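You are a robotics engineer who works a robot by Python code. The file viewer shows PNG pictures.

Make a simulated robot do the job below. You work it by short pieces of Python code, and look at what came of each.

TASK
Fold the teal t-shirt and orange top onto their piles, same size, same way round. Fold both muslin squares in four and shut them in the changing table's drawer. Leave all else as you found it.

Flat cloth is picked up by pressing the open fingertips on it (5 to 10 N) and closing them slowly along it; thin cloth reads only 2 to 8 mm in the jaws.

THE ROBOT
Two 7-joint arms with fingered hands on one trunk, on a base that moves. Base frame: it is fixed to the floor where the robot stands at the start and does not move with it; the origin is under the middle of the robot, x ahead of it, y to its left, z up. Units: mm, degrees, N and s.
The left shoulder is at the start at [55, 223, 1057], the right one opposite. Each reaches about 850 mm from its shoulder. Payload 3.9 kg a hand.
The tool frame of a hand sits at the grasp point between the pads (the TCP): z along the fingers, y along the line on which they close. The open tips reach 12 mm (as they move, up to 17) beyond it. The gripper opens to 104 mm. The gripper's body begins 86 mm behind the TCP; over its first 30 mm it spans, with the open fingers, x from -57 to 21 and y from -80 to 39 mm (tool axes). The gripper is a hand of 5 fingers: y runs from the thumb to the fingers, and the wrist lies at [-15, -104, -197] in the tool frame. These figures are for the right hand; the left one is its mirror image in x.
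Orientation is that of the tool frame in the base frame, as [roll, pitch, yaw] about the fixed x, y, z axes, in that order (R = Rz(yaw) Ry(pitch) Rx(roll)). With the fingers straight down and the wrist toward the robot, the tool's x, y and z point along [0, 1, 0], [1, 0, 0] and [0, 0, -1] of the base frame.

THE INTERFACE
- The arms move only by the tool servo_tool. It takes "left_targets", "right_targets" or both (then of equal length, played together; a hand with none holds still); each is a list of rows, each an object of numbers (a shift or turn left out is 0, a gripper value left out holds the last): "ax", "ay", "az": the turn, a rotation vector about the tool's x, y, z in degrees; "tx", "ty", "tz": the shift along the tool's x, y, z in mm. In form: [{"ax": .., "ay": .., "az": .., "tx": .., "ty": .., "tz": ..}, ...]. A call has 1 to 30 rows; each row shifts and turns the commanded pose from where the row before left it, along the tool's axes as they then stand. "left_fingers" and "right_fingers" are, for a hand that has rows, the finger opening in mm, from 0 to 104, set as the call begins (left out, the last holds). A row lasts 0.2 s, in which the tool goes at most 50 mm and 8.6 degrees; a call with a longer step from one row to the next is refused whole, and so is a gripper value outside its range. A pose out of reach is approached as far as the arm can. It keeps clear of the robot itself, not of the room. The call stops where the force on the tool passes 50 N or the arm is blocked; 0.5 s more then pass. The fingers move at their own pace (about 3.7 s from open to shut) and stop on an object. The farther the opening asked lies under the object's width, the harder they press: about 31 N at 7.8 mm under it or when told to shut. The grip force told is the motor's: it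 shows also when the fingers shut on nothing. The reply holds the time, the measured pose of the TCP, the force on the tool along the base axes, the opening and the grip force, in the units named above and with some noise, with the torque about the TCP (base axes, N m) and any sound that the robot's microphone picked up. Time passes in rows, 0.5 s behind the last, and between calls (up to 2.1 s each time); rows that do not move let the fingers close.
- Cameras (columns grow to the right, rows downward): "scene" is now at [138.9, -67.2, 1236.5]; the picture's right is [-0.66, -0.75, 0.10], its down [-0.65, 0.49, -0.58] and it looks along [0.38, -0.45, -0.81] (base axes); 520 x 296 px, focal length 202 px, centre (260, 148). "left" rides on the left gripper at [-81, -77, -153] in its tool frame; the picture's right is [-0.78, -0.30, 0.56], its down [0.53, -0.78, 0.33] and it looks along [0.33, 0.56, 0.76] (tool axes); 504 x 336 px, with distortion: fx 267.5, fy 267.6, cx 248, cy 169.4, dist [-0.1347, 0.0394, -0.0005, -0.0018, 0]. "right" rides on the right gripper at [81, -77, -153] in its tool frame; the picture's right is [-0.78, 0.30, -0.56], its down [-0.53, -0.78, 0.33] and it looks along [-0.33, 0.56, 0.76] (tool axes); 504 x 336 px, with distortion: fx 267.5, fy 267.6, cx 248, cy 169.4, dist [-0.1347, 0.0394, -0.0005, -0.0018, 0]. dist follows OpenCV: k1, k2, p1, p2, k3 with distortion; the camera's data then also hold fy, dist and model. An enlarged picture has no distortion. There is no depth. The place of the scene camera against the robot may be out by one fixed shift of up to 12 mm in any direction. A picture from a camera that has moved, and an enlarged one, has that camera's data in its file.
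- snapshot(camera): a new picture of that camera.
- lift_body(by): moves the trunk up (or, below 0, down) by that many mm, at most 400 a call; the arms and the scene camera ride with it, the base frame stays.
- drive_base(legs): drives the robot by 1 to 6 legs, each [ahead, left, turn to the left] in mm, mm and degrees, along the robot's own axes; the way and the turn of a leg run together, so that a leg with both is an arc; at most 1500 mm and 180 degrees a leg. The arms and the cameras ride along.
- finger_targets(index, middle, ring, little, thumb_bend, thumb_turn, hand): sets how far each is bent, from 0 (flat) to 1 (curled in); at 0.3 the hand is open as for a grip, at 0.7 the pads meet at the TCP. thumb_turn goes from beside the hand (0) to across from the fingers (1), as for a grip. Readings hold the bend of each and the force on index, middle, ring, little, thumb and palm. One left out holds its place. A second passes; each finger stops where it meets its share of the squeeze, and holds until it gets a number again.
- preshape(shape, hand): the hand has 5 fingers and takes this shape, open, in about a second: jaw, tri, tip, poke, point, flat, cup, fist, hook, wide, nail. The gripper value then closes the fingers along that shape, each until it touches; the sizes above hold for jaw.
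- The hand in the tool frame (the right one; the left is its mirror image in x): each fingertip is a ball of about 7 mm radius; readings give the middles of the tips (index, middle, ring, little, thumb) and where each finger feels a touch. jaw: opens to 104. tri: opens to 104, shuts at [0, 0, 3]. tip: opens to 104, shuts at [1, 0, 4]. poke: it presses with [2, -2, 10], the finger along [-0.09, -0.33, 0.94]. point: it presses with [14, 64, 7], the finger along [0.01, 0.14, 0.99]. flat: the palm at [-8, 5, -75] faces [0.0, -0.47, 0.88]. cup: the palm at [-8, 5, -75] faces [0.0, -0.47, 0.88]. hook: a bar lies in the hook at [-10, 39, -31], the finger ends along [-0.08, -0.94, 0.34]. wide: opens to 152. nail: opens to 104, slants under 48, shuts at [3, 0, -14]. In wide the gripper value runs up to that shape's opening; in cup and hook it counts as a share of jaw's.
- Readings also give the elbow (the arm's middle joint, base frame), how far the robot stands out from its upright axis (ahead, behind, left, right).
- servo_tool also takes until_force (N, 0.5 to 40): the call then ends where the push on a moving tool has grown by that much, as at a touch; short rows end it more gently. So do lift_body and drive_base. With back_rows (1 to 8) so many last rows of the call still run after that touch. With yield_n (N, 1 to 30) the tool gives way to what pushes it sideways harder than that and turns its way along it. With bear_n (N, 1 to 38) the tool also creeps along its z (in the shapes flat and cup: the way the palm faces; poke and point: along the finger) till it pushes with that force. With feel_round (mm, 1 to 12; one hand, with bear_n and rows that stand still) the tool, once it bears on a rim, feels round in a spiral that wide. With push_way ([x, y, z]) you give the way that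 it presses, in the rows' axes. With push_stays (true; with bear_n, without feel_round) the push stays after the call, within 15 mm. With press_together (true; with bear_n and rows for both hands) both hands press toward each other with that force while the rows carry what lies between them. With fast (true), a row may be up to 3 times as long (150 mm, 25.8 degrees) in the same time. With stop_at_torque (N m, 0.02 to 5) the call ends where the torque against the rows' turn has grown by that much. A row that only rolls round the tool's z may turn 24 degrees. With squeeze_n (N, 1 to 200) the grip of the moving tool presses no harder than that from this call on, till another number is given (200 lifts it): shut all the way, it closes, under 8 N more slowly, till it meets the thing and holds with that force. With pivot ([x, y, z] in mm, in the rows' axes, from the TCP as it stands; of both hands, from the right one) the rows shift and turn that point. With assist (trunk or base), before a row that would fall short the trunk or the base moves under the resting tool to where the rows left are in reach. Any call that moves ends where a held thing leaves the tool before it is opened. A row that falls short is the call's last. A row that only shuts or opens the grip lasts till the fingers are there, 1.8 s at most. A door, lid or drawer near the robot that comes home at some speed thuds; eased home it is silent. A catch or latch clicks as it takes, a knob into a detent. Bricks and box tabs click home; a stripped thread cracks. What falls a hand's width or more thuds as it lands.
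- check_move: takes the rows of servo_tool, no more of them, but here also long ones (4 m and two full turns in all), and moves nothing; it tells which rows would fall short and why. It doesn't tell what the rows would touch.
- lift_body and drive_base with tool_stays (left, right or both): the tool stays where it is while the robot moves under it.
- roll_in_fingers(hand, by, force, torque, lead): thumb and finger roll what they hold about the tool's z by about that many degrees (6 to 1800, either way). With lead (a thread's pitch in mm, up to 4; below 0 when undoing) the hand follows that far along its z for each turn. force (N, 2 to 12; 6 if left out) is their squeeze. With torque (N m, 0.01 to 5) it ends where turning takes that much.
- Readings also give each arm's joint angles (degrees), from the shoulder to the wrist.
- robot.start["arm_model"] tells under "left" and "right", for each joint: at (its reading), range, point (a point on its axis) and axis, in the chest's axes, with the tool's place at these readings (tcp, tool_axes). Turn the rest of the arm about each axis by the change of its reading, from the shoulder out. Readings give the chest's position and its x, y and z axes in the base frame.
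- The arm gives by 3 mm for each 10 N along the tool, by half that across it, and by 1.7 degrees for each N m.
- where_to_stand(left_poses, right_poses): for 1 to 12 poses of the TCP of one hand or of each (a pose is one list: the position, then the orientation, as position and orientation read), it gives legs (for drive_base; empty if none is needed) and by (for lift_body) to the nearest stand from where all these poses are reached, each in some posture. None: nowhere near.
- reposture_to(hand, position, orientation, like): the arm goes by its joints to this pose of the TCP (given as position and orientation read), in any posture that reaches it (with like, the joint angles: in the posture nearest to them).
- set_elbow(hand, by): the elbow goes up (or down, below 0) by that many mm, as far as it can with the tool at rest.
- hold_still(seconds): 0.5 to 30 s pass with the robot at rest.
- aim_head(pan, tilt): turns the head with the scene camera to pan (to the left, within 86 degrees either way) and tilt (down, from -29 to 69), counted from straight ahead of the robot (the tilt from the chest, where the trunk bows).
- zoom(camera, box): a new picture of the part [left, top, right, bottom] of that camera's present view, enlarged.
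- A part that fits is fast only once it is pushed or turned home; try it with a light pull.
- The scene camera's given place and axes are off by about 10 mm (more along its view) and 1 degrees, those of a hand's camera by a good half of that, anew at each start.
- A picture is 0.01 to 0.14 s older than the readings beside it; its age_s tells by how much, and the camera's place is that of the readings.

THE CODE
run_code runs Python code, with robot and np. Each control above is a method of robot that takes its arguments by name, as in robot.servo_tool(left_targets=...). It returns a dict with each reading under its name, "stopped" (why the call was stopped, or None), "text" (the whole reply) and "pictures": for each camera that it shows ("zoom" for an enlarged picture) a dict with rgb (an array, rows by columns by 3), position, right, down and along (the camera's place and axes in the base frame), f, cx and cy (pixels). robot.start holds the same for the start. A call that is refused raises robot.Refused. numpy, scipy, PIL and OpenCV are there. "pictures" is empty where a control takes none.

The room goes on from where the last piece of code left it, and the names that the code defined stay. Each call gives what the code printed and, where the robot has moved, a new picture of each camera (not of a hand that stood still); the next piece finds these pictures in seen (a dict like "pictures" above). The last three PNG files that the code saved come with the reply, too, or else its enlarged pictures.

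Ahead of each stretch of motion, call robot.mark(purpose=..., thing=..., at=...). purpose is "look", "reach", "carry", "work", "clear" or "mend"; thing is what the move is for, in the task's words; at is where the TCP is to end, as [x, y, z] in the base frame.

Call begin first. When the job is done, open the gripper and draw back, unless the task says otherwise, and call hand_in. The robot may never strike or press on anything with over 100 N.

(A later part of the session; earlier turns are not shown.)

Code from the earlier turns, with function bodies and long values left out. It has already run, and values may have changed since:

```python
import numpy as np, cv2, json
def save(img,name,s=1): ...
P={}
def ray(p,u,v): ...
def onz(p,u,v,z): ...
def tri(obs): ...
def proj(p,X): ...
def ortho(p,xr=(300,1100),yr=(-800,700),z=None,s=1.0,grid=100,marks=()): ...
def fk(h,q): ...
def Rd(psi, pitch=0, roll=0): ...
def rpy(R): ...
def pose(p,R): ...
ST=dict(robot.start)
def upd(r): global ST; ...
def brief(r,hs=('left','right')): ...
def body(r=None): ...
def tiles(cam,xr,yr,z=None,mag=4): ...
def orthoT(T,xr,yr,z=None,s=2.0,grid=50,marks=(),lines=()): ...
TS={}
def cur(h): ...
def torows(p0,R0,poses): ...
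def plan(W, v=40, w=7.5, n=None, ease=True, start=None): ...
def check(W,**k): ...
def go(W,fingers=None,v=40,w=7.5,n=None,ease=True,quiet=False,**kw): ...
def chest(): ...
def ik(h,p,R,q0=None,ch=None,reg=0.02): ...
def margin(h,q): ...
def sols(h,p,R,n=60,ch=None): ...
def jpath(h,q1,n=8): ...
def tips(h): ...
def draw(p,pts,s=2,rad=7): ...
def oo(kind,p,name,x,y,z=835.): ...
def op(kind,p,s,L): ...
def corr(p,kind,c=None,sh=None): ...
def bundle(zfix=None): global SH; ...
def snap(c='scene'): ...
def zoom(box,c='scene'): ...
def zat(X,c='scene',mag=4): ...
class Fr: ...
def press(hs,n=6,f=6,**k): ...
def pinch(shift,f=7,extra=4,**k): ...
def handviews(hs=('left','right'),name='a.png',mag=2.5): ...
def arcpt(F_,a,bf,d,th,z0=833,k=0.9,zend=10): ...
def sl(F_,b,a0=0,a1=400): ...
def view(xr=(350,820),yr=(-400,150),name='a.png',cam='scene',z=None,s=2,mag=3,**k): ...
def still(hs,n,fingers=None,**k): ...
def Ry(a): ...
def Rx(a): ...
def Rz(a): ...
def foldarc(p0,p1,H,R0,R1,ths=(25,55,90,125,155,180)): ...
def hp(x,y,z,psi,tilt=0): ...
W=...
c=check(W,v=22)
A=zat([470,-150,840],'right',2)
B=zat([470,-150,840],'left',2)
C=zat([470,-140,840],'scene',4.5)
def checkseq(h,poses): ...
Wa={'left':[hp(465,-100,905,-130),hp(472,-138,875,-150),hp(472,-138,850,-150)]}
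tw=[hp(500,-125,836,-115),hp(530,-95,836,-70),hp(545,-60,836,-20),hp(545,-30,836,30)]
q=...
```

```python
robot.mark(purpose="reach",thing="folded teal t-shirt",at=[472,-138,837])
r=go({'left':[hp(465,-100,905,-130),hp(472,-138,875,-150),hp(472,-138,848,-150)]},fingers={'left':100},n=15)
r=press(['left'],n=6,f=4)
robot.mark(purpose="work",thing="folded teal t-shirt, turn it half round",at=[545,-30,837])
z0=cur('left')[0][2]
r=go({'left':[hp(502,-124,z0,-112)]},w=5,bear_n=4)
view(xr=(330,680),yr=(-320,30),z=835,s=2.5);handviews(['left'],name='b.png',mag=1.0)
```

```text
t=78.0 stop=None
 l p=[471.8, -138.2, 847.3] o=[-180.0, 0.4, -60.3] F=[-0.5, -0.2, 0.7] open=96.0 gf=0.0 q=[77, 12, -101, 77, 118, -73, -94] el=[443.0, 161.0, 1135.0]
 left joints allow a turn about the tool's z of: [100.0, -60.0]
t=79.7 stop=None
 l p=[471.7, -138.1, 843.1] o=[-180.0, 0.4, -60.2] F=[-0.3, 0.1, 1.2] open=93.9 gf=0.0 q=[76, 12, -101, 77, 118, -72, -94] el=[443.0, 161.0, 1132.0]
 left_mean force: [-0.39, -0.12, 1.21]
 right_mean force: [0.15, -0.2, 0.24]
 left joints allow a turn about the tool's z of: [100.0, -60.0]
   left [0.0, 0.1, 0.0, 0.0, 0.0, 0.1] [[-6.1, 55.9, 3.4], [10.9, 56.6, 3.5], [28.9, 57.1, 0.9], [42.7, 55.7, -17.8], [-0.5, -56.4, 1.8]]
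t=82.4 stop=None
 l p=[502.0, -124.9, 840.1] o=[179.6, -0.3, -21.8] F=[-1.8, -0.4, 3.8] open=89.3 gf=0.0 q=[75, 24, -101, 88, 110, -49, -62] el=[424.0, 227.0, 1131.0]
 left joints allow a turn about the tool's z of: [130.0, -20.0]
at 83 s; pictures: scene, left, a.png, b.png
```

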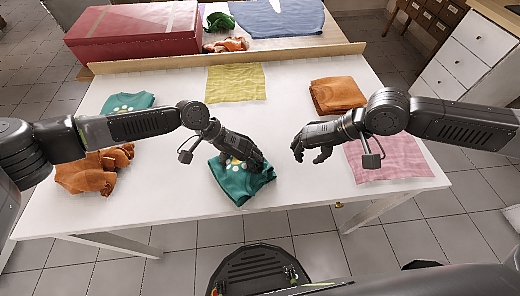

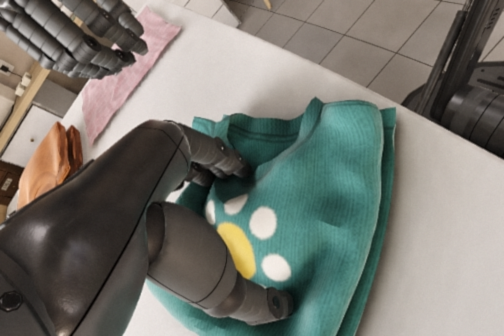

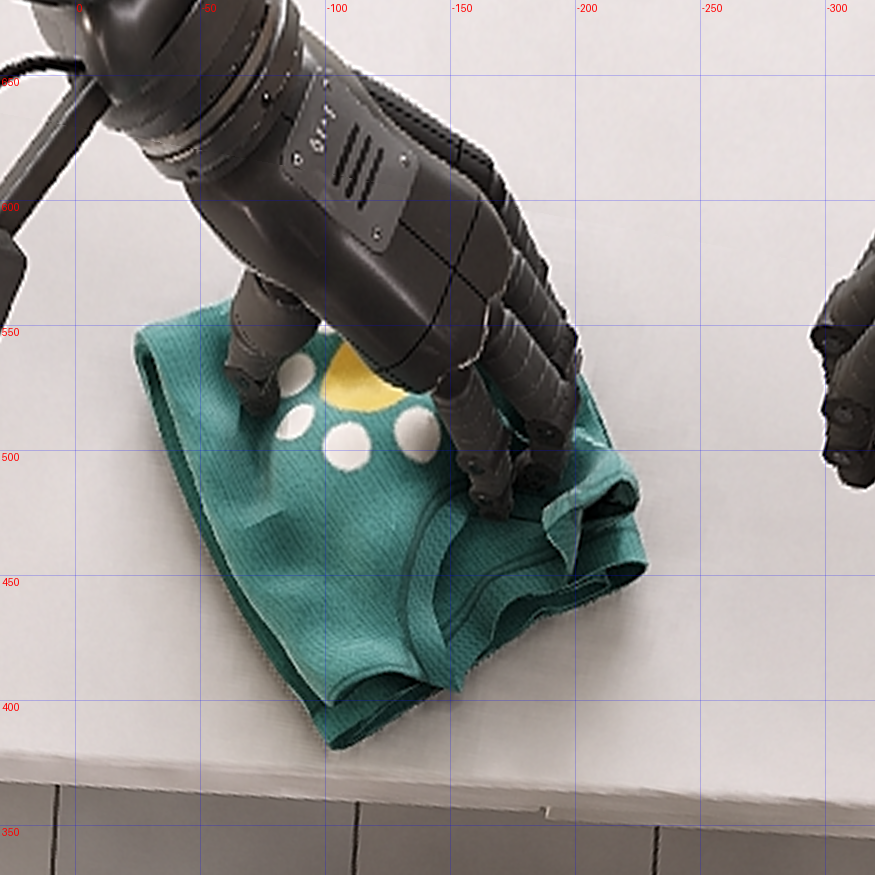

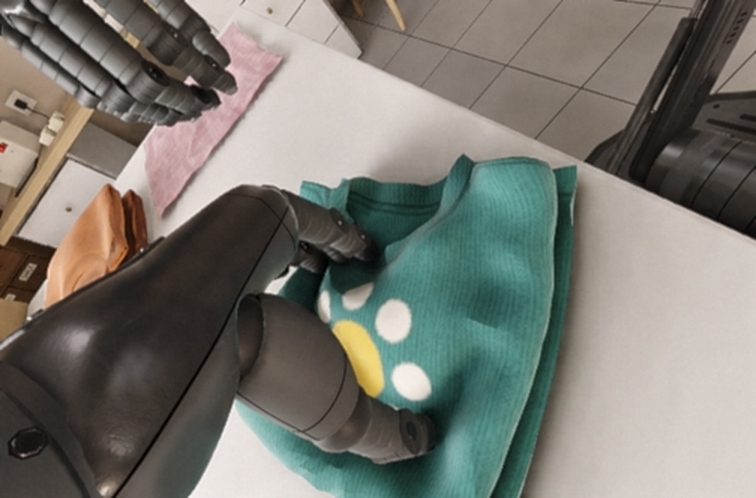

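```python
z0=cur('left')[0][2]
W={'left':[hp(528,-92,z0,-65),hp(540,-50,z0,-15),hp(540,-15,z0,33)]}
c=check(W,w=6.5)
if 'every row' in c['text']:
    r=go(W,w=6.5,bear_n=3.5)
    view(xr=(380,730),yr=(-200,150),z=835,s=2.5);handviews(['left'],name='b.png',mag=1.0)
```

```text
27 rows: every row is in reach
left fingertips at the last pose, as now bent (base frame): [[584.0, 8.0, 834.0], [582.0, 27.0, 835.0], [573.0, 42.0, 838.0], [564.0, 53.0, 858.0], [495.0, -44.0, 837.0]]
t=91.0 stop=None
 l p=[541.0, -14.5, 840.1] o=[179.7, 0.0, 122.9] F=[-0.8, -1.2, 3.3] open=89.0 gf=0.0 q=[54, 26, -81, 109, 20, -105, 107] el=[373.0, 237.0, 1035.0]
 left joints allow a turn about the tool's z of: [100.0, -60.0]
at 92 s; pictures: scene, left, a.png, b.png
```

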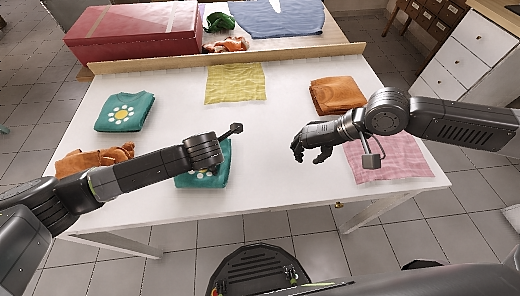

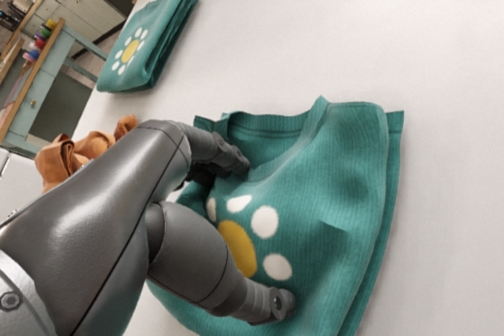

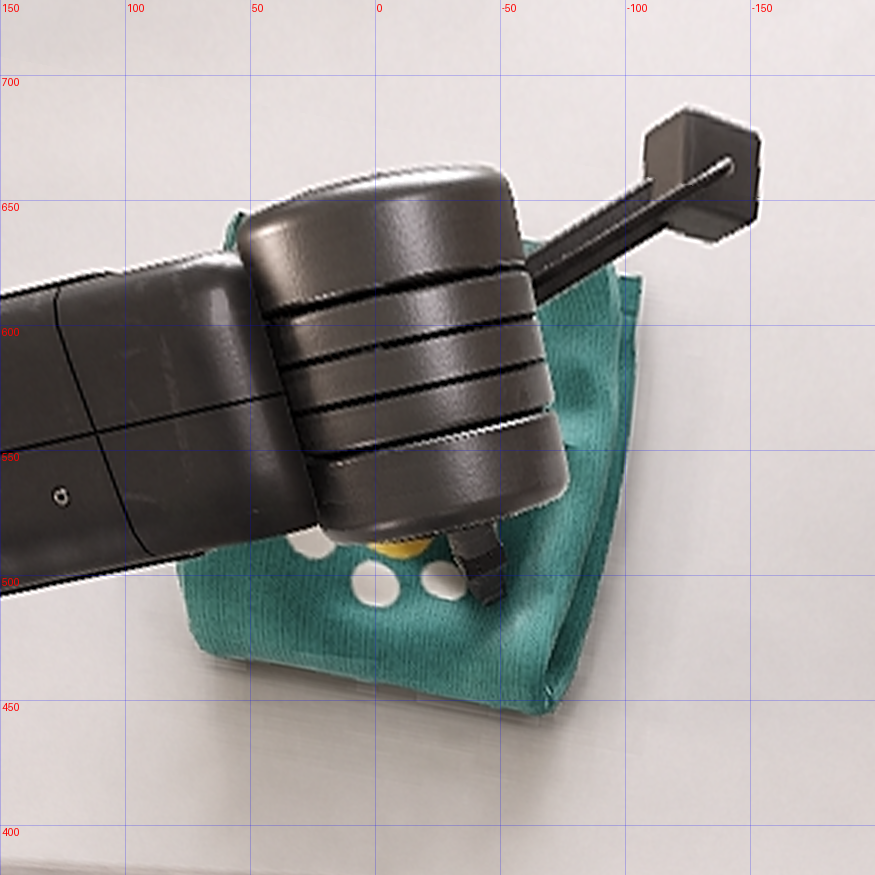

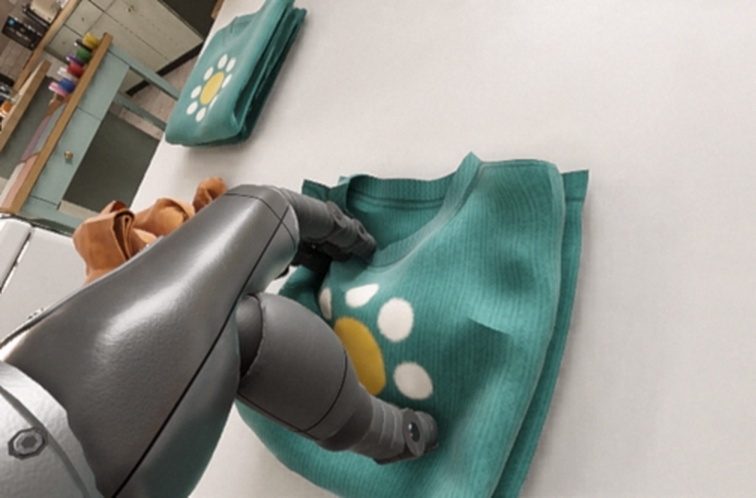

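```python
robot.mark(purpose="reach",thing="folded teal t-shirt, collar end",at=[610,60,905])
W={'left':[hp(541,-14,880,30),hp(570,40,905,-10),hp(605,75,905,-42)],'right':[hp(480,-280,915,58),hp(540,-190,915,40),hp(580,-125,905,26)]}
c=check(W)
if 'every row' in c['text']:
    r=go({'left':[hp(541,-14,872,33)]},n=3,quiet=True)
    r=go({h:W[h][1:] for h in W},fingers={'left':38,'right':38})
    view(xr=(400,720),yr=(-180,140),z=835,s=2.5)
    save(np.hstack([view((500,700),(-140,100),None,c_,z=835,s=2.5,mag=2) for c_ in ('left','right')]),'b.png')
```

```text
13 rows: every row is in reach
left fingertips at the last pose, as now bent (base frame): [[637.0, 38.0, 898.0], [654.0, 46.0, 899.0], [666.0, 58.0, 902.0], [675.0, 71.0, 921.0], [563.0, 111.0, 901.0]]
right fingertips at the last pose, as now bent (base frame): [[595.0, -111.0, 901.0], [602.0, -126.0, 902.0], [610.0, -140.0, 905.0], [619.0, -154.0, 917.0], [563.0, -133.0, 902.0]]
t=96.6 stop=None
 l p=[605.2, 75.7, 905.1] o=[-179.9, 0.4, 47.8] F=[-0.5, 0.0, -0.1] open=37.9 gf=0.0 q=[68, 54, -81, 103, 71, -47, 8] el=[322.0, 366.0, 1140.0]
 r p=[579.7, -124.3, 904.6] o=[-180.0, 0.6, 116.0] F=[-0.1, -0.6, 0.5] open=38.2 gf=0.0 q=[64, 28, -79, 107, 38, -72, 53] el=[397.0, -471.0, 1085.0]
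 left joints allow a turn about the tool's z of: [170.0, -160.0]
 right joints allow a turn about the tool's z of: [130.0, -200.0]
at 97 s; pictures: scene, right, left, a.png, b.png
```

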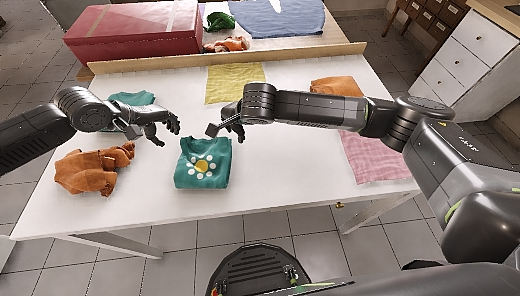

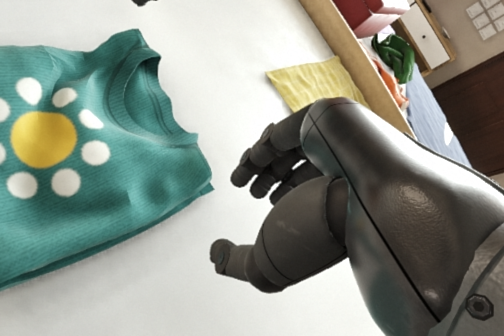

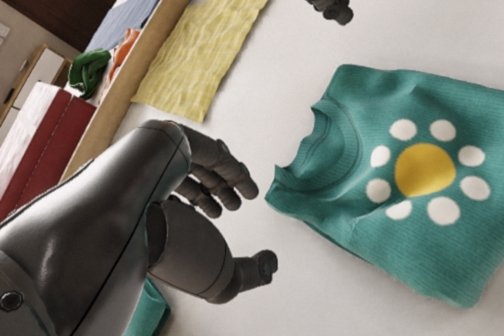

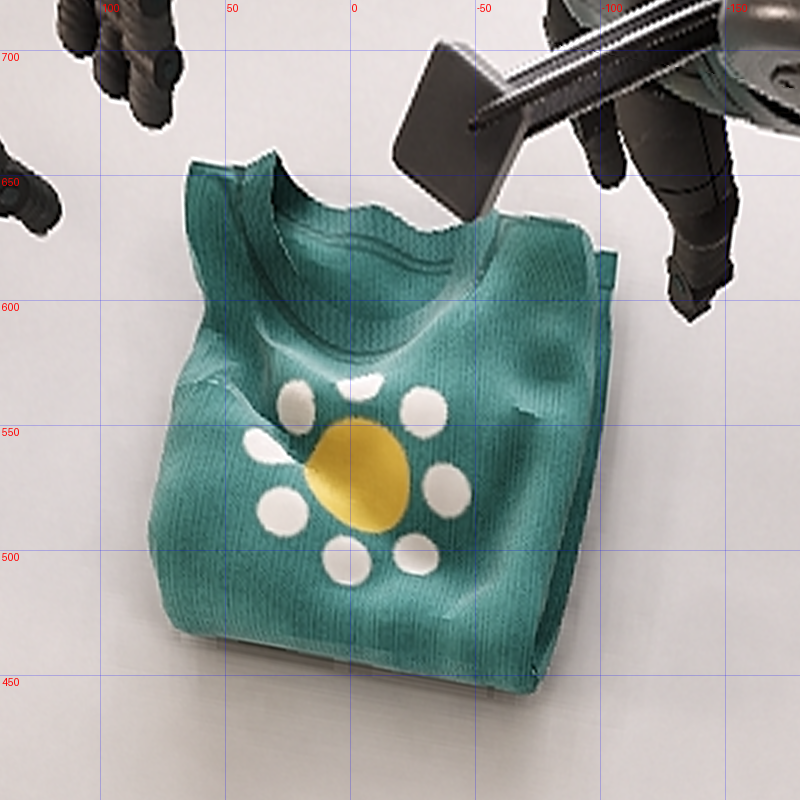

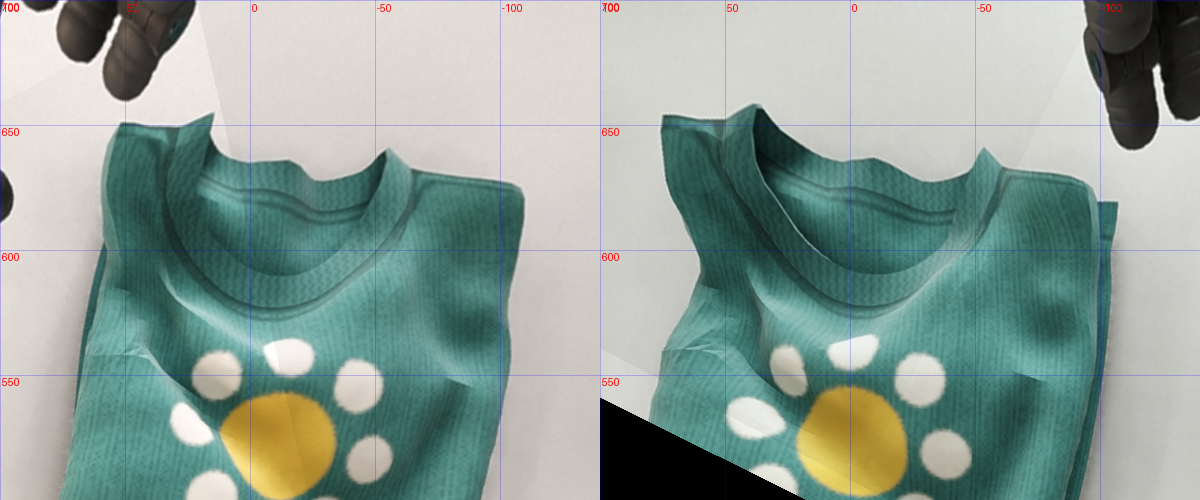

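```python
def pinchw(shift,f=7,extra=3,**k):
    n=max(int(np.ceil(ST[h+'_opening']/5.6)) for h in shift);a={}
    for h in shift:
        m=int(np.ceil(ST[h+'_opening']/5.6));t=cur(h)[1].T@np.r_[shift[h][:2],0]/m
        a[h+'_targets']=[{'tx':float(t[0]),'ty':float(t[1])}]*m+[{}]*(n-m+extra);a[h+'_fingers']=0
    r=upd(robot.servo_tool(**a,bear_n=f,**k));brief(r,list(shift))
    for h in shift: print('  ',h,r[h+'_finger forces'],r[h+'_fingertips'])
    return r
PF=Fr([631,-28],-8)
robot.mark(purpose="reach",thing="folded teal t-shirt, collar end",at=PF(-24,56,838).tolist())
RL2,RR2=Rd(-8-32),Rd(-8+32)
W={'left':[(PF(-22,57,880),RL2),(PF(-23,57,846),RL2)],'right':[(PF(-23,-57,880),RR2),(PF(-23,-57,846),RR2)]}
c=check(W)
if 'every row' in c['text']:
    r=go(W,v=25)
    r=press(['left','right'],n=6,f=8)
    handviews(name='a.png',mag=2)
```

```text
3 rows: every row is in reach
left fingertips at the last pose, as now bent (base frame): [[632.0, 10.0, 842.0], [643.0, 23.0, 843.0], [655.0, 36.0, 845.0], [665.0, 45.0, 858.0], [596.0, 48.0, 843.0]]
right fingertips at the last pose, as now bent (base frame): [[622.0, -65.0, 843.0], [629.0, -81.0, 843.0], [636.0, -95.0, 847.0], [643.0, -109.0, 858.0], [576.0, -92.0, 844.0]]
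t=98.3 stop=None
 l p=[616.6, 31.7, 845.6] o=[179.8, -0.3, 50.0] F=[-0.7, -0.4, 0.1] open=37.9 gf=0.1 q=[64, 46, -84, 97, 58, -43, 18] el=[347.0, 331.0, 1108.0]
 r p=[599.9, -81.0, 846.9] o=[-179.9, -0.4, 114.2] F=[0.3, -0.3, 0.2] open=38.2 gf=0.0 q=[60, 19, -82, 94, 32, -66, 55] el=[402.0, -423.0, 1058.0]
 left joints allow a turn about the tool's z of: [160.0, -170.0]
 right joints allow a turn about the tool's z of: [120.0, -120.0]
t=100.1 stop=None
 l p=[616.3, 30.7, 837.4] o=[179.9, -0.3, 50.0] F=[-0.3, 0.0, 7.8] open=38.2 gf=0.0 q=[63, 45, -84, 96, 58, -42, 17] el=[348.0, 328.0, 1103.0]
 r p=[600.1, -81.1, 836.5] o=[180.0, -0.5, 114.2] F=[-0.4, -1.0, 8.0] open=39.0 gf=0.1 q=[59, 19, -82, 92, 31, -64, 55] el=[400.0, -421.0, 1053.0]
 left_mean force: [-0.26, -0.06, 4.48]
 right_mean force: [-0.24, -0.61, 4.04]
 left joints allow a turn about the tool's z of: [160.0, -170.0]
 right joints allow a turn about the tool's z of: [110.0, -120.0]
   left [0.0, 0.0, 0.0, 0.1, 0.0, 0.0] [[-6.2, 25.5, 4.1], [11.0, 26.2, 3.1], [28.0, 27.4, 0.5], [42.5, 29.4, -12.2], [0.1, -26.6, 3.2]]
   right [0.0, 0.0, 0.1, 0.1, 0.0, 0.0] [[5.7, 25.4, 4.6], [-11.4, 26.1, 4.3], [-27.2, 27.6, 0.8], [-42.9, 27.3, -11.9], [-0.4, -28.5, 2.4]]
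at 100 s; pictures: scene, right, left, a.png
```

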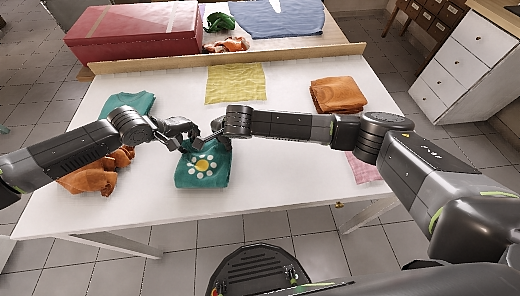

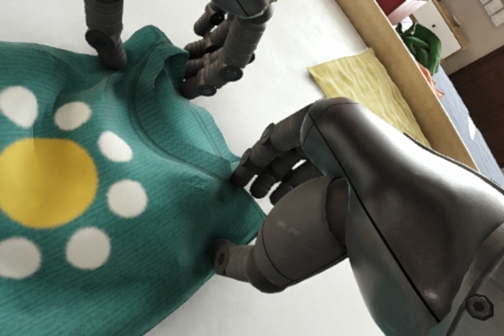

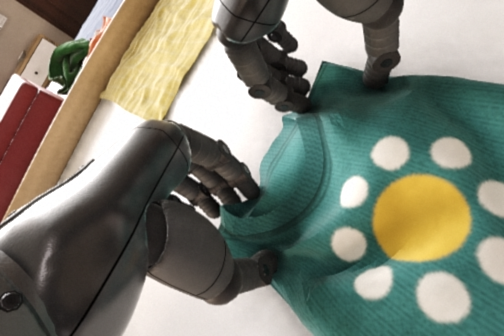

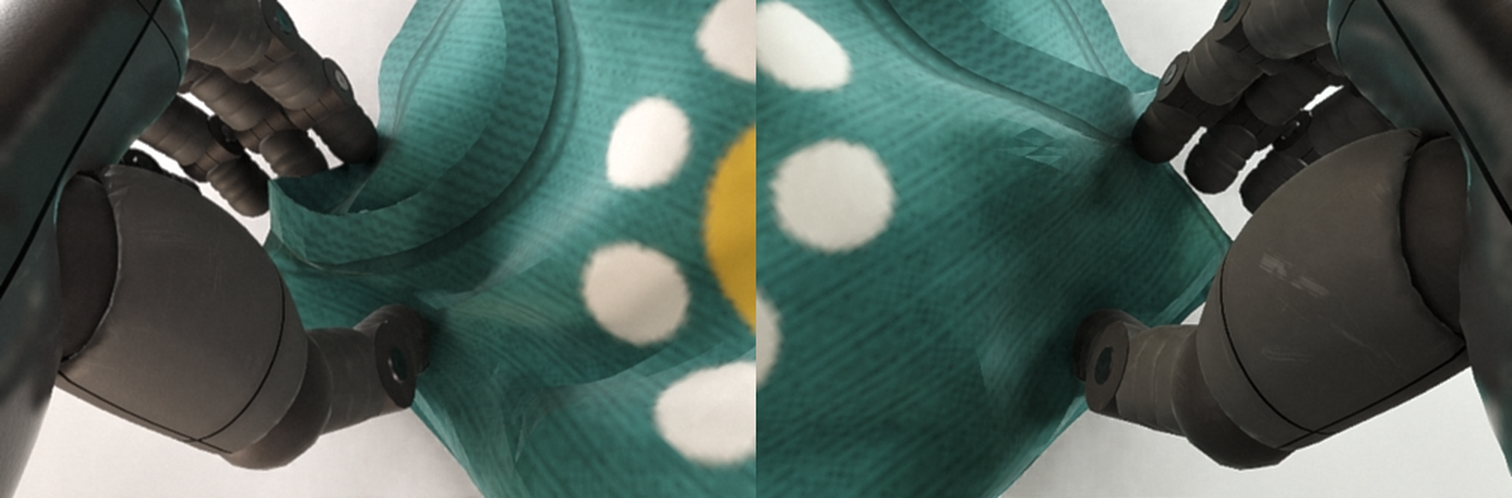

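```python
r=pinchw({'left':-10*PF.u,'right':-10*PF.u},f=9)
robot.mark(purpose="carry",thing="folded teal t-shirt",at=[600,30,890])
pl,Rl=cur('left');pr,Rr_=cur('right')
r=go({'left':[(pl+[-8,1,55],Rl)],'right':[(pr+[-8,1,55],Rr_)]},v=14)
handviews(name='a.png',mag=1.3)
save(zat([560,-20,860],mag=4)['rgb'],'b.png',2)
```

```text
t=103.9 stop=None
 l p=[606.9, 30.9, 837.4] o=[179.6, -0.3, 50.0] F=[-0.4, -0.5, 7.9] open=0.0 gf=31.1 q=[62, 46, -84, 98, 56, -42, 19] el=[342.0, 333.0, 1102.0]
 r p=[590.8, -78.6, 836.7] o=[179.8, -0.5, 114.2] F=[1.1, -0.6, 7.4] open=0.6 gf=31.2 q=[58, 19, -82, 94, 30, -65, 56] el=[398.0, -422.0, 1050.0]
 left_mean force: [0.83, -0.39, 8.6]
 right_mean force: [1.53, -0.45, 8.65]
 left joints allow a turn about the tool's z of: [160.0, -160.0]
 right joints allow a turn about the tool's z of: [120.0, -130.0]
   left [0.0, 0.1, 0.0, 0.1, 0.0, 0.1] [[-5.8, 3.9, 3.2], [12.7, 1.9, 3.6], [28.3, 0.4, -0.4], [43.4, 1.5, -11.9], [2.5, -13.5, 4.0]]
   right [0.1, 0.0, 0.1, 0.1, 0.1, 0.0] [[8.6, 10.2, 4.4], [-6.9, 9.0, 6.7], [-27.6, 2.1, -0.6], [-42.4, 2.5, -12.1], [1.6, -9.0, 3.5]]
t=105.6 stop=None
 l p=[598.6, 33.5, 888.2] o=[179.8, -0.1, 50.1] F=[-0.2, -1.5, -0.2] open=0.0 gf=31.0 q=[66, 49, -81, 105, 59, -49, 20] el=[338.0, 346.0, 1123.0]
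 r p=[581.7, -78.0, 886.7] o=[-179.9, -0.4, 114.2] F=[0.2, 0.9, -0.3] open=0.6 gf=31.3 q=[62, 20, -79, 101, 33, -73, 56] el=[406.0, -427.0, 1067.1]
 left joints allow a turn about the tool's z of: [170.0, -150.0]
 right joints allow a turn about the tool's z of: [150.0, -150.0]
at 106 s; pictures: scene, right, left, a.png, b.png
```

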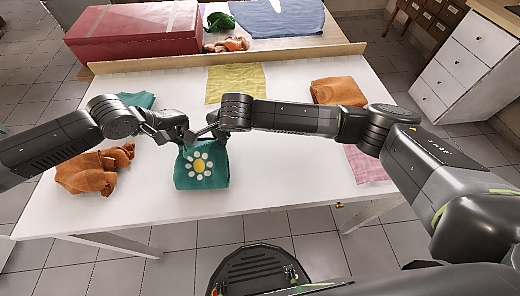

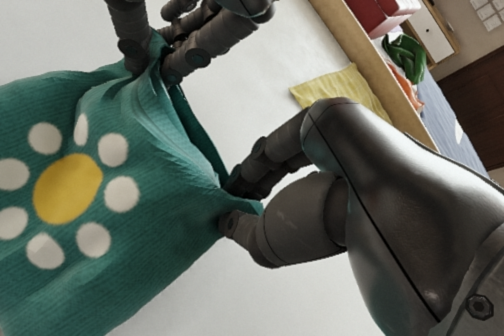

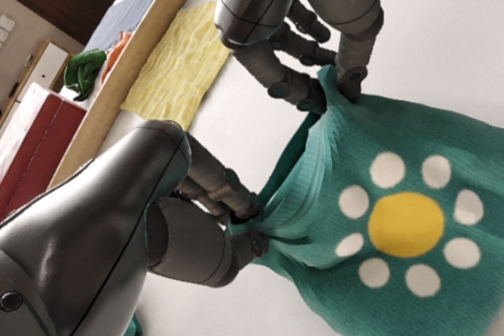

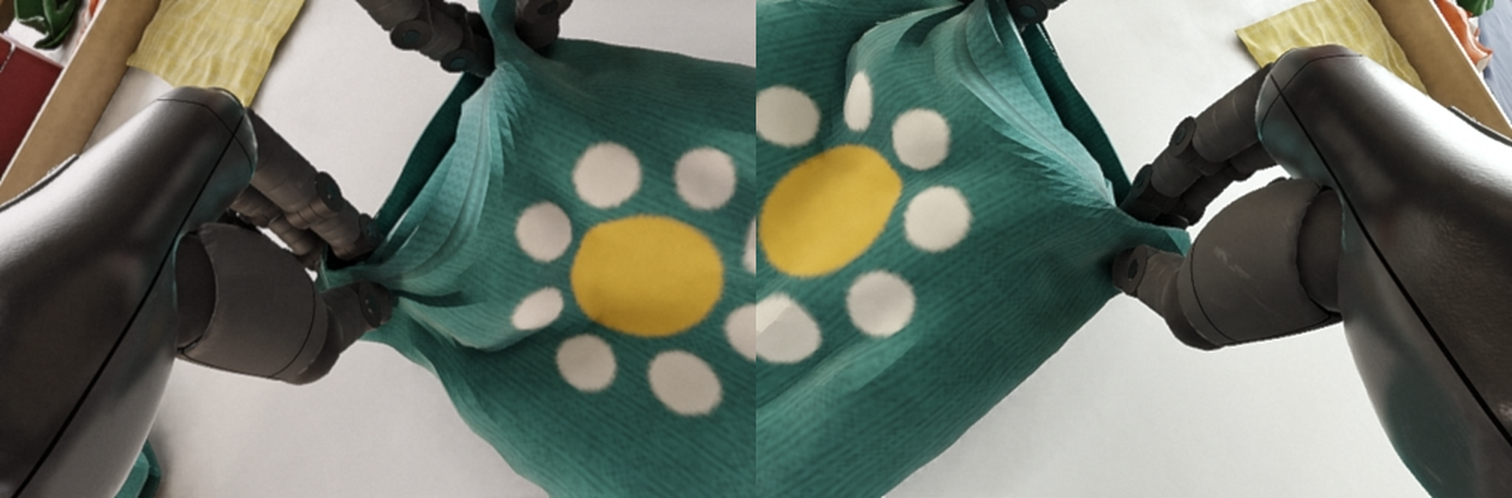

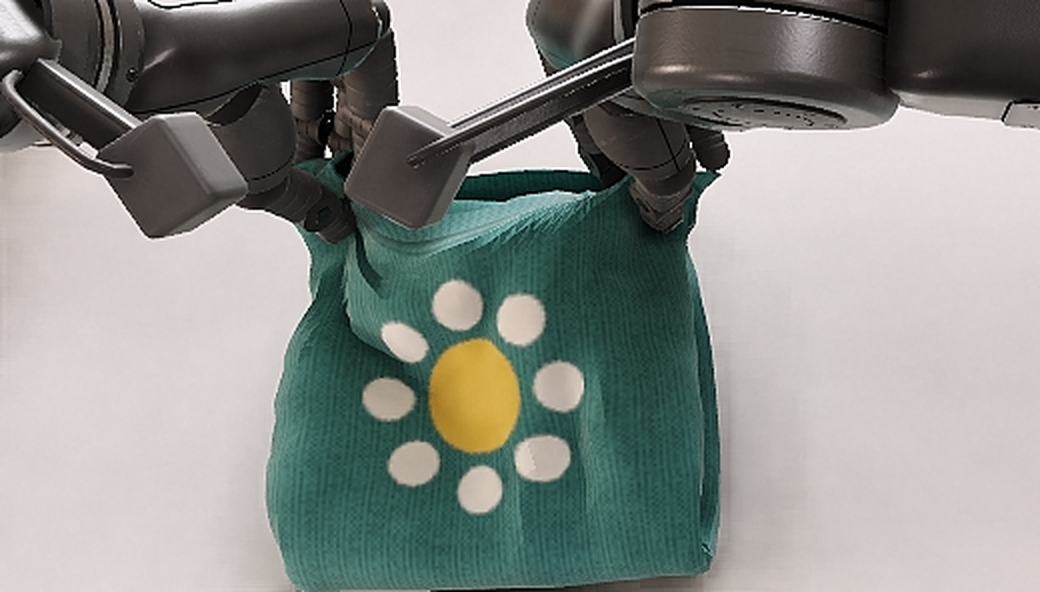

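```python
s1=corr(P['s1'],'scene');s0=corr(P['s0'],'scene');s2=corr(P['s2'],'scene');s3=corr(P['s3'],'scene')
print('left leg foot',onz(s1,522/3,855/3,0),onz(s2,727/3,722/3,0),onz(s3,530/3,763/3,0))
print('right leg foot',onz(s0,873/3,557/3,0),onz(s3,1100/3,862/3,0))
print('base front',tri([(s0,715/3,785/3),(s3,780/3,803/3)]),[onz(s3,780/3,803/3,z).round() for z in (200,250,300,350)])
body()
TP=[corr(p,'scene') for p in TS['tp']]
save(np.hstack([orthoT(TP,(660,980),(130,420),z=zz,s=2) for zz in (824,850)]),'a.png')
save(ortho(snap(),(-200,1200),(-900,900),z=0,s=0.6),'b.png')
l1=corr(P['r1'],'right');z=corr(P['tpz'],'scene')
print('top far right corner',tri([(l1,697/2,88/2),(z,1003/2.5,287/2.5)]),'bottom',tri([(l1,681/2,99/2),(z,998/2.5,329/2.5)]),'collar R',tri([(l1,709/2,78/2),(z,919/2.5,206/2.5)]))
```

```text
left leg foot [427.85677113 458.11497036   0.        ] [4.29559205e+02 4.53423932e+02 2.27373675e-13] [428.80470862 451.17523911   0.        ]
right leg foot [ 353.98798268 -702.17001736    0.        ] [ 356.81473393 -688.16243362    0.        ]
base front (array([ 157.8,  -89.3, 1480.6]), [48.0, 48.0]) [array([374., -81., 200.]), array([367., -83., 250.]), array([360., -84., 300.]), array([353., -85., 350.])]
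{'trunk travel left (down, up)': [-331.0, 60.0], 'robot x, y, heading': [116.3, -110.2, -0.1], 'stands out': [540.0, 350.0, 530.0, 380.0], 'chest position': [91.0, -110.3, 1217.0], 'chest axes': [[0.9999, -0.0001, -0.0159], [0.0, 1.0, -0.0009], [0.0159, 0.0009, 0.9999]], 'head pan, tilt': [-10.1, 55.0]}
top far right corner (array([878.6, 171. , 850.6]), [0.3, 0.3]) bottom (array([879.8, 174.1, 829.4]), [1.6, 1.6]) collar R (array([899.3, 207.9, 856.2]), [1.8, 1.8])
at 106 s; pictures: a.png, b.png
```

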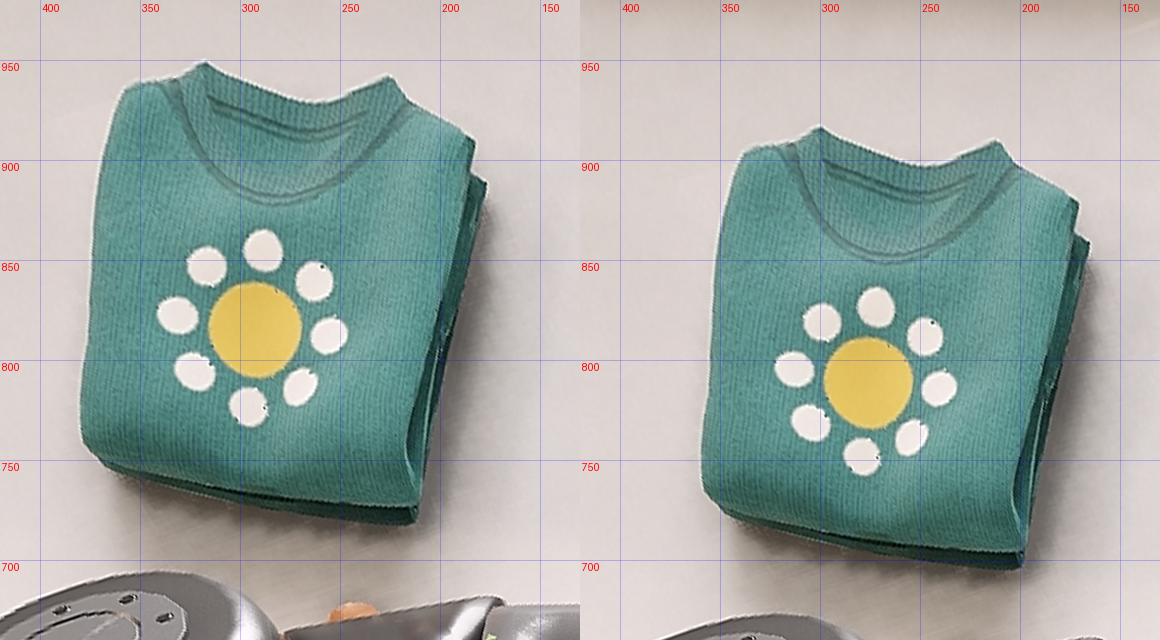

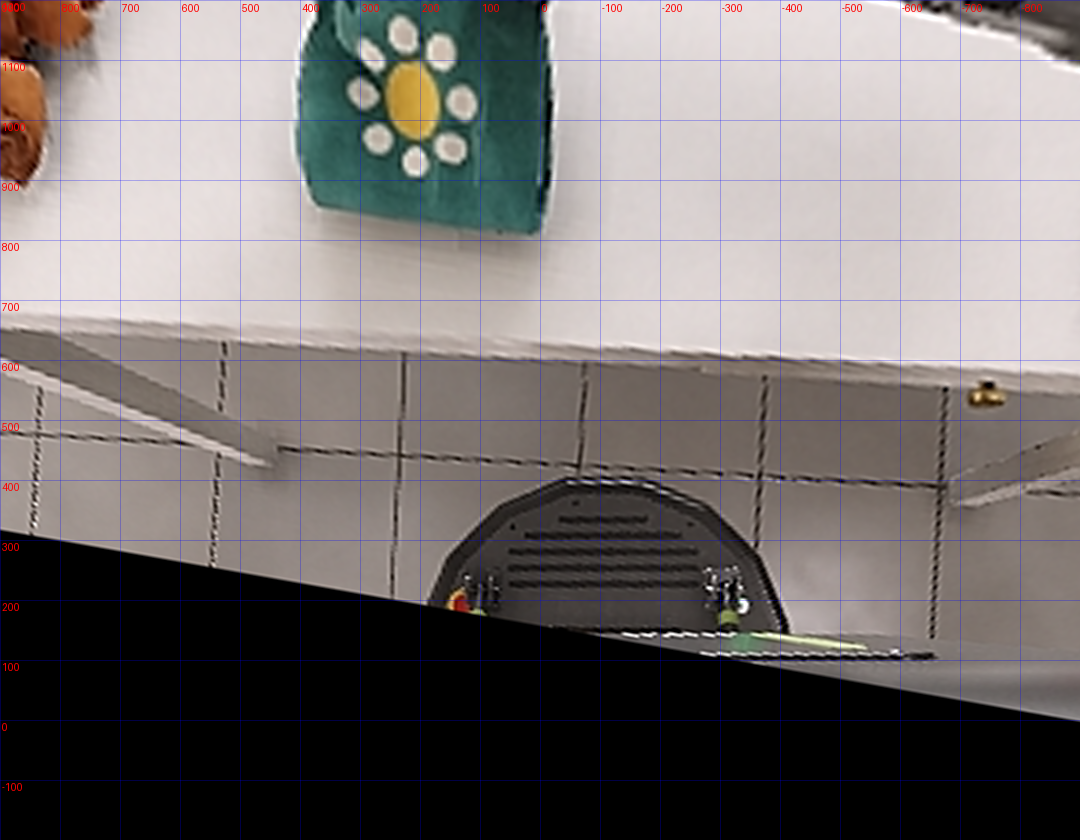

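```python
robot.mark(purpose="carry",thing="folded teal t-shirt to its pile",at=[866,315,872])
pl,Rl=cur('left');pr,Rr_=cur('right')
W={'left':[(pl+[-25,3,70],Rl),(pl+[-15,10,125],Rl),(pl+[25,25,165],Rl)],'right':[(pr+[-25,3,70],Rr_),(pr+[-15,10,125],Rr_),(pr+[25,25,166],Rr_)]}
c=check(W,v=25)
if 'every row' in c['text']:
    r=go(W,v=25)
    save(zat(cur('left')[0]+[0,-55,-90],mag=2.5)['rgb'],'a.png',2)
    handviews(name='b.png',mag=1.0)
```

```text
10 rows: every row is in reach
left fingertips at the last pose, as now bent (base frame): [[622.0, 51.0, 1049.0], [633.0, 66.0, 1048.0], [642.0, 80.0, 1053.0], [653.0, 90.0, 1065.0], [616.0, 68.0, 1050.0]]
right fingertips at the last pose, as now bent (base frame): [[614.0, -41.0, 1048.0], [618.0, -56.0, 1047.0], [620.0, -77.0, 1053.0], [627.0, -90.0, 1065.0], [598.0, -56.0, 1050.0]]
t=108.3 stop=None
 l p=[623.5, 58.6, 1053.2] o=[179.8, -0.1, 50.0] F=[-0.7, -1.7, 0.0] open=0.0 gf=31.4 q=[82, 51, -72, 103, 80, -65, 12] el=[349.0, 354.0, 1191.0]
 r p=[607.0, -52.4, 1053.2] o=[-179.9, -0.4, 114.2] F=[0.0, 0.9, -0.3] open=0.6 gf=30.8 q=[78, 13, -68, 97, 49, -87, 51] el=[446.0, -389.0, 1152.0]
 left joints allow a turn about the tool's z of: [160.0, -180.0]
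 right joints allow a turn about the tool's z of: [120.0, -130.0]
at 109 s; pictures: scene, right, left, a.png, b.png
```

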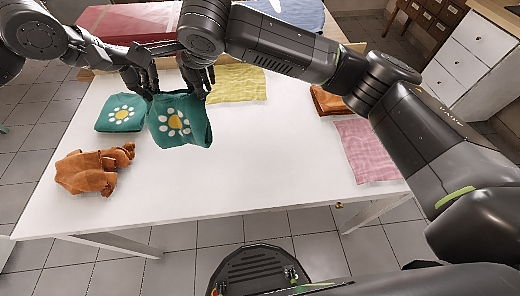

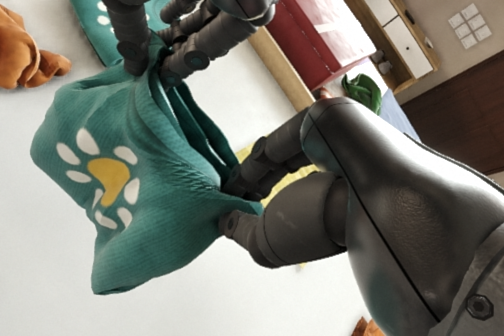

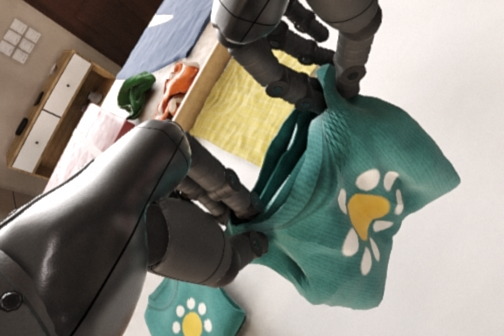

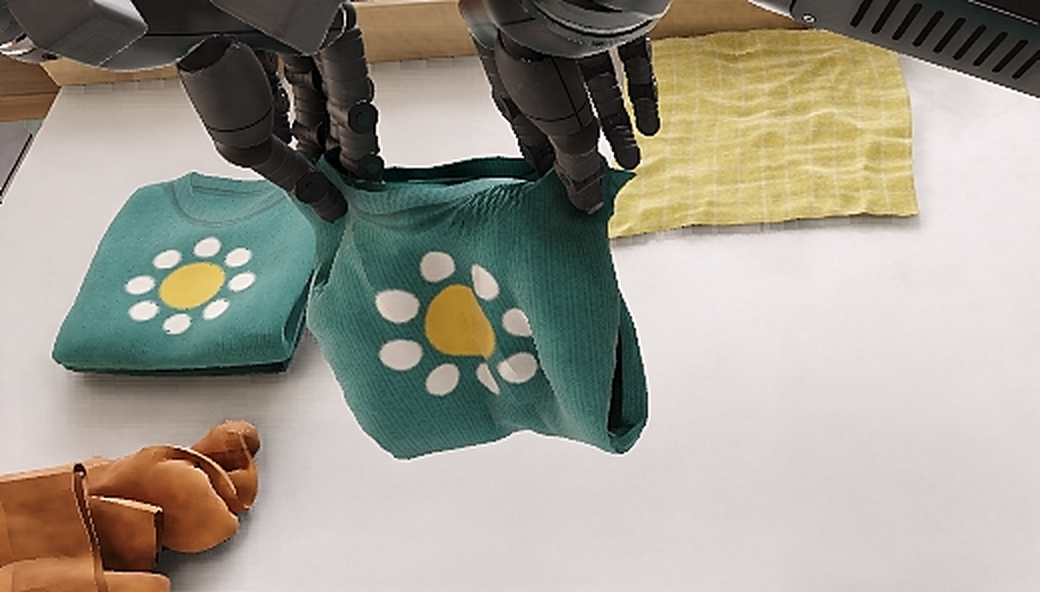

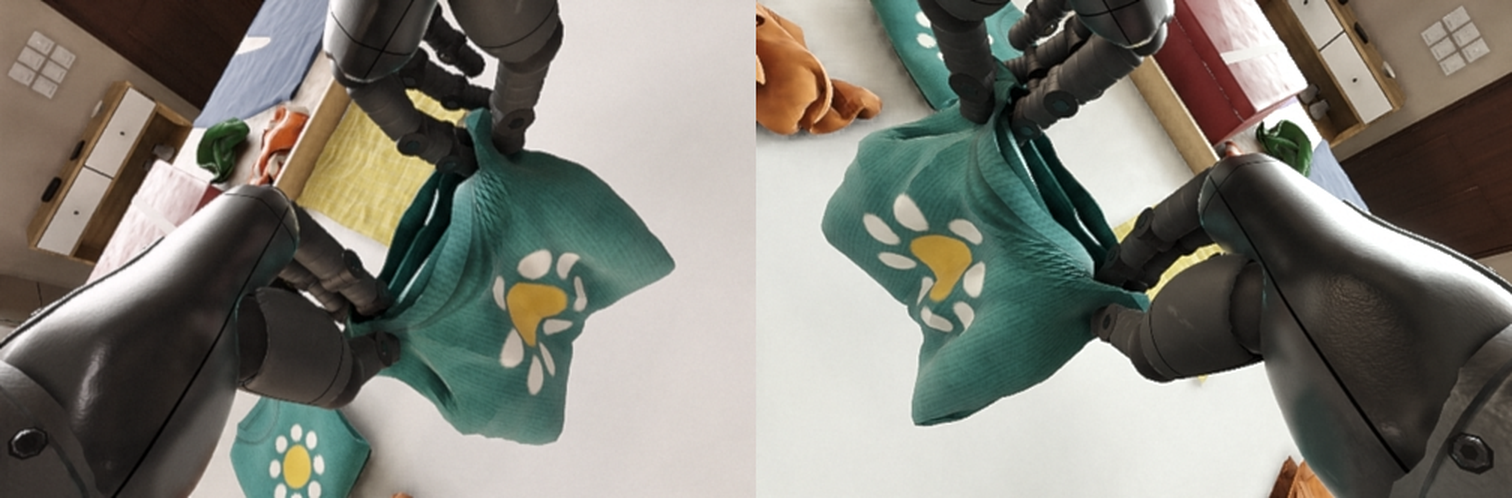

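```python
r=upd(robot.drive_base(legs=[[90,280,0]]));brief(r);body()
P['a']=snap();P['al']=snap('left');P['ar']=snap('right')
save(zat(cur('left')[0]+[0,-55,-110],mag=2.5)['rgb'],'a.png',2)
save(np.hstack([P['al']['rgb'],P['ar']['rgb']]),'b.png',1.5)
```

```text
t=111.8 stop=None
 l p=[713.6, 336.5, 1052.9] o=[179.8, -0.1, 49.9] F=[-0.3, -1.7, -0.1] open=0.0 gf=30.3 q=[82, 51, -72, 103, 80, -65, 12] el=[440.0, 632.0, 1191.0]
 r p=[697.1, 225.5, 1053.0] o=[-179.9, -0.4, 114.1] F=[-0.1, 0.6, -0.4] open=0.6 gf=30.4 q=[78, 13, -68, 97, 49, -87, 51] el=[535.0, -111.0, 1152.0]
{'trunk travel left (down, up)': [-332.0, 59.0], 'robot x, y, heading': [204.4, 165.3, -0.3], 'stands out': [570.0, 350.0, 540.0, 340.0], 'chest position': [181.1, 169.0, 1217.7], 'chest axes': [[0.9999, -0.0017, -0.0159], [0.0017, 1.0, -0.0011], [0.0159, 0.0011, 0.9999]], 'head pan, tilt': [-10.1, 55.0]}
at 112 s; pictures: scene, right, left, a.png, b.png
```

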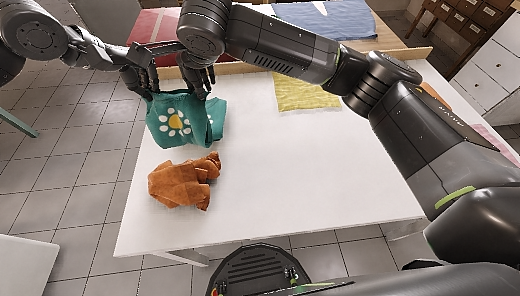

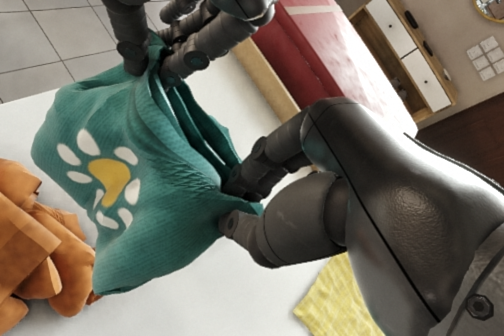

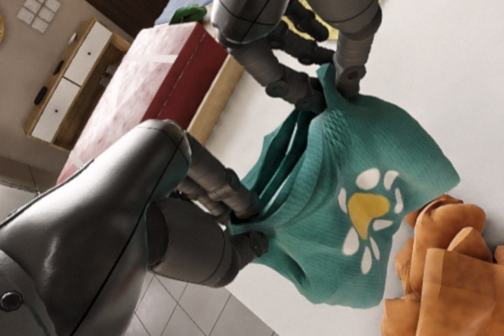

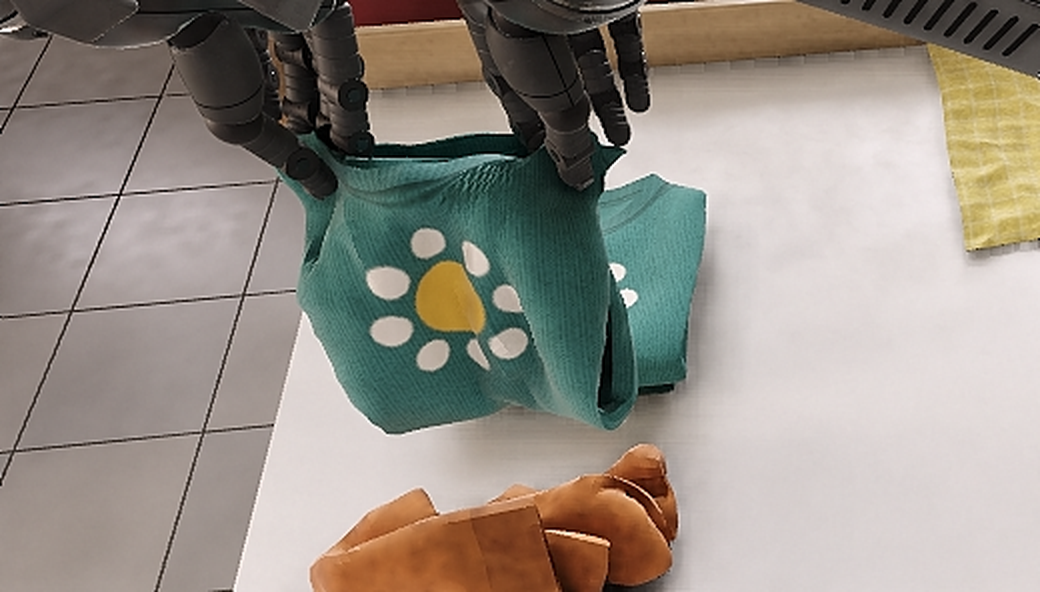

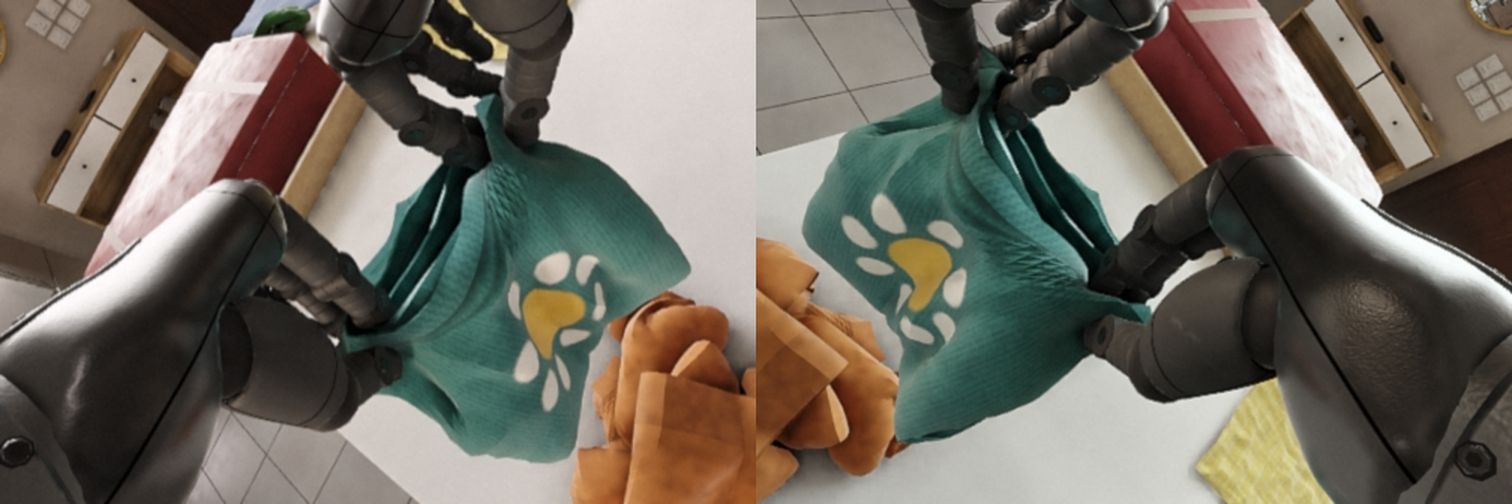

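```python
Z=zat(cur('left')[0]+[0,-55,-110],mag=2.5)
print('R',tri([(P['al'],459,183),(P['ar'],96,294),(Z,612/2,428/2)]))
print('L',tri([(P['al'],381,303),(Z,387/2,432/2)]))
print('pile far right',onz(Z,706/2,193/2,850.6),'near right',onz(Z,686/2,378/2,848))
TS['or1']=tiles('scene',(430,720),(180,460),mag=5);TS['or1l']=tiles('left',(430,720),(180,460),mag=3);TS['or1r']=tiles('right',(430,720),(180,460),mag=3)
save(np.hstack([orthoT(TS[k],(430,720),(180,460),z=850,s=2) for k in ('or1','or1l','or1r')]),'a.png')
P['orz1']=zat([560,320,850],mag=4.5);save(P['orz1']['rgb'],'b.png',2)
```

```text
R (array([610.2, 234. , 940.3]), [2.2, 0.3, 2.3])
L (array([634.3, 355.5, 935.3]), [1.9, 1.9])
pile far right [879.6368546  171.51309664 850.6       ] near right [709.09502671 200.0895384  848.        ]
at 112 s; pictures: a.png, b.png
```

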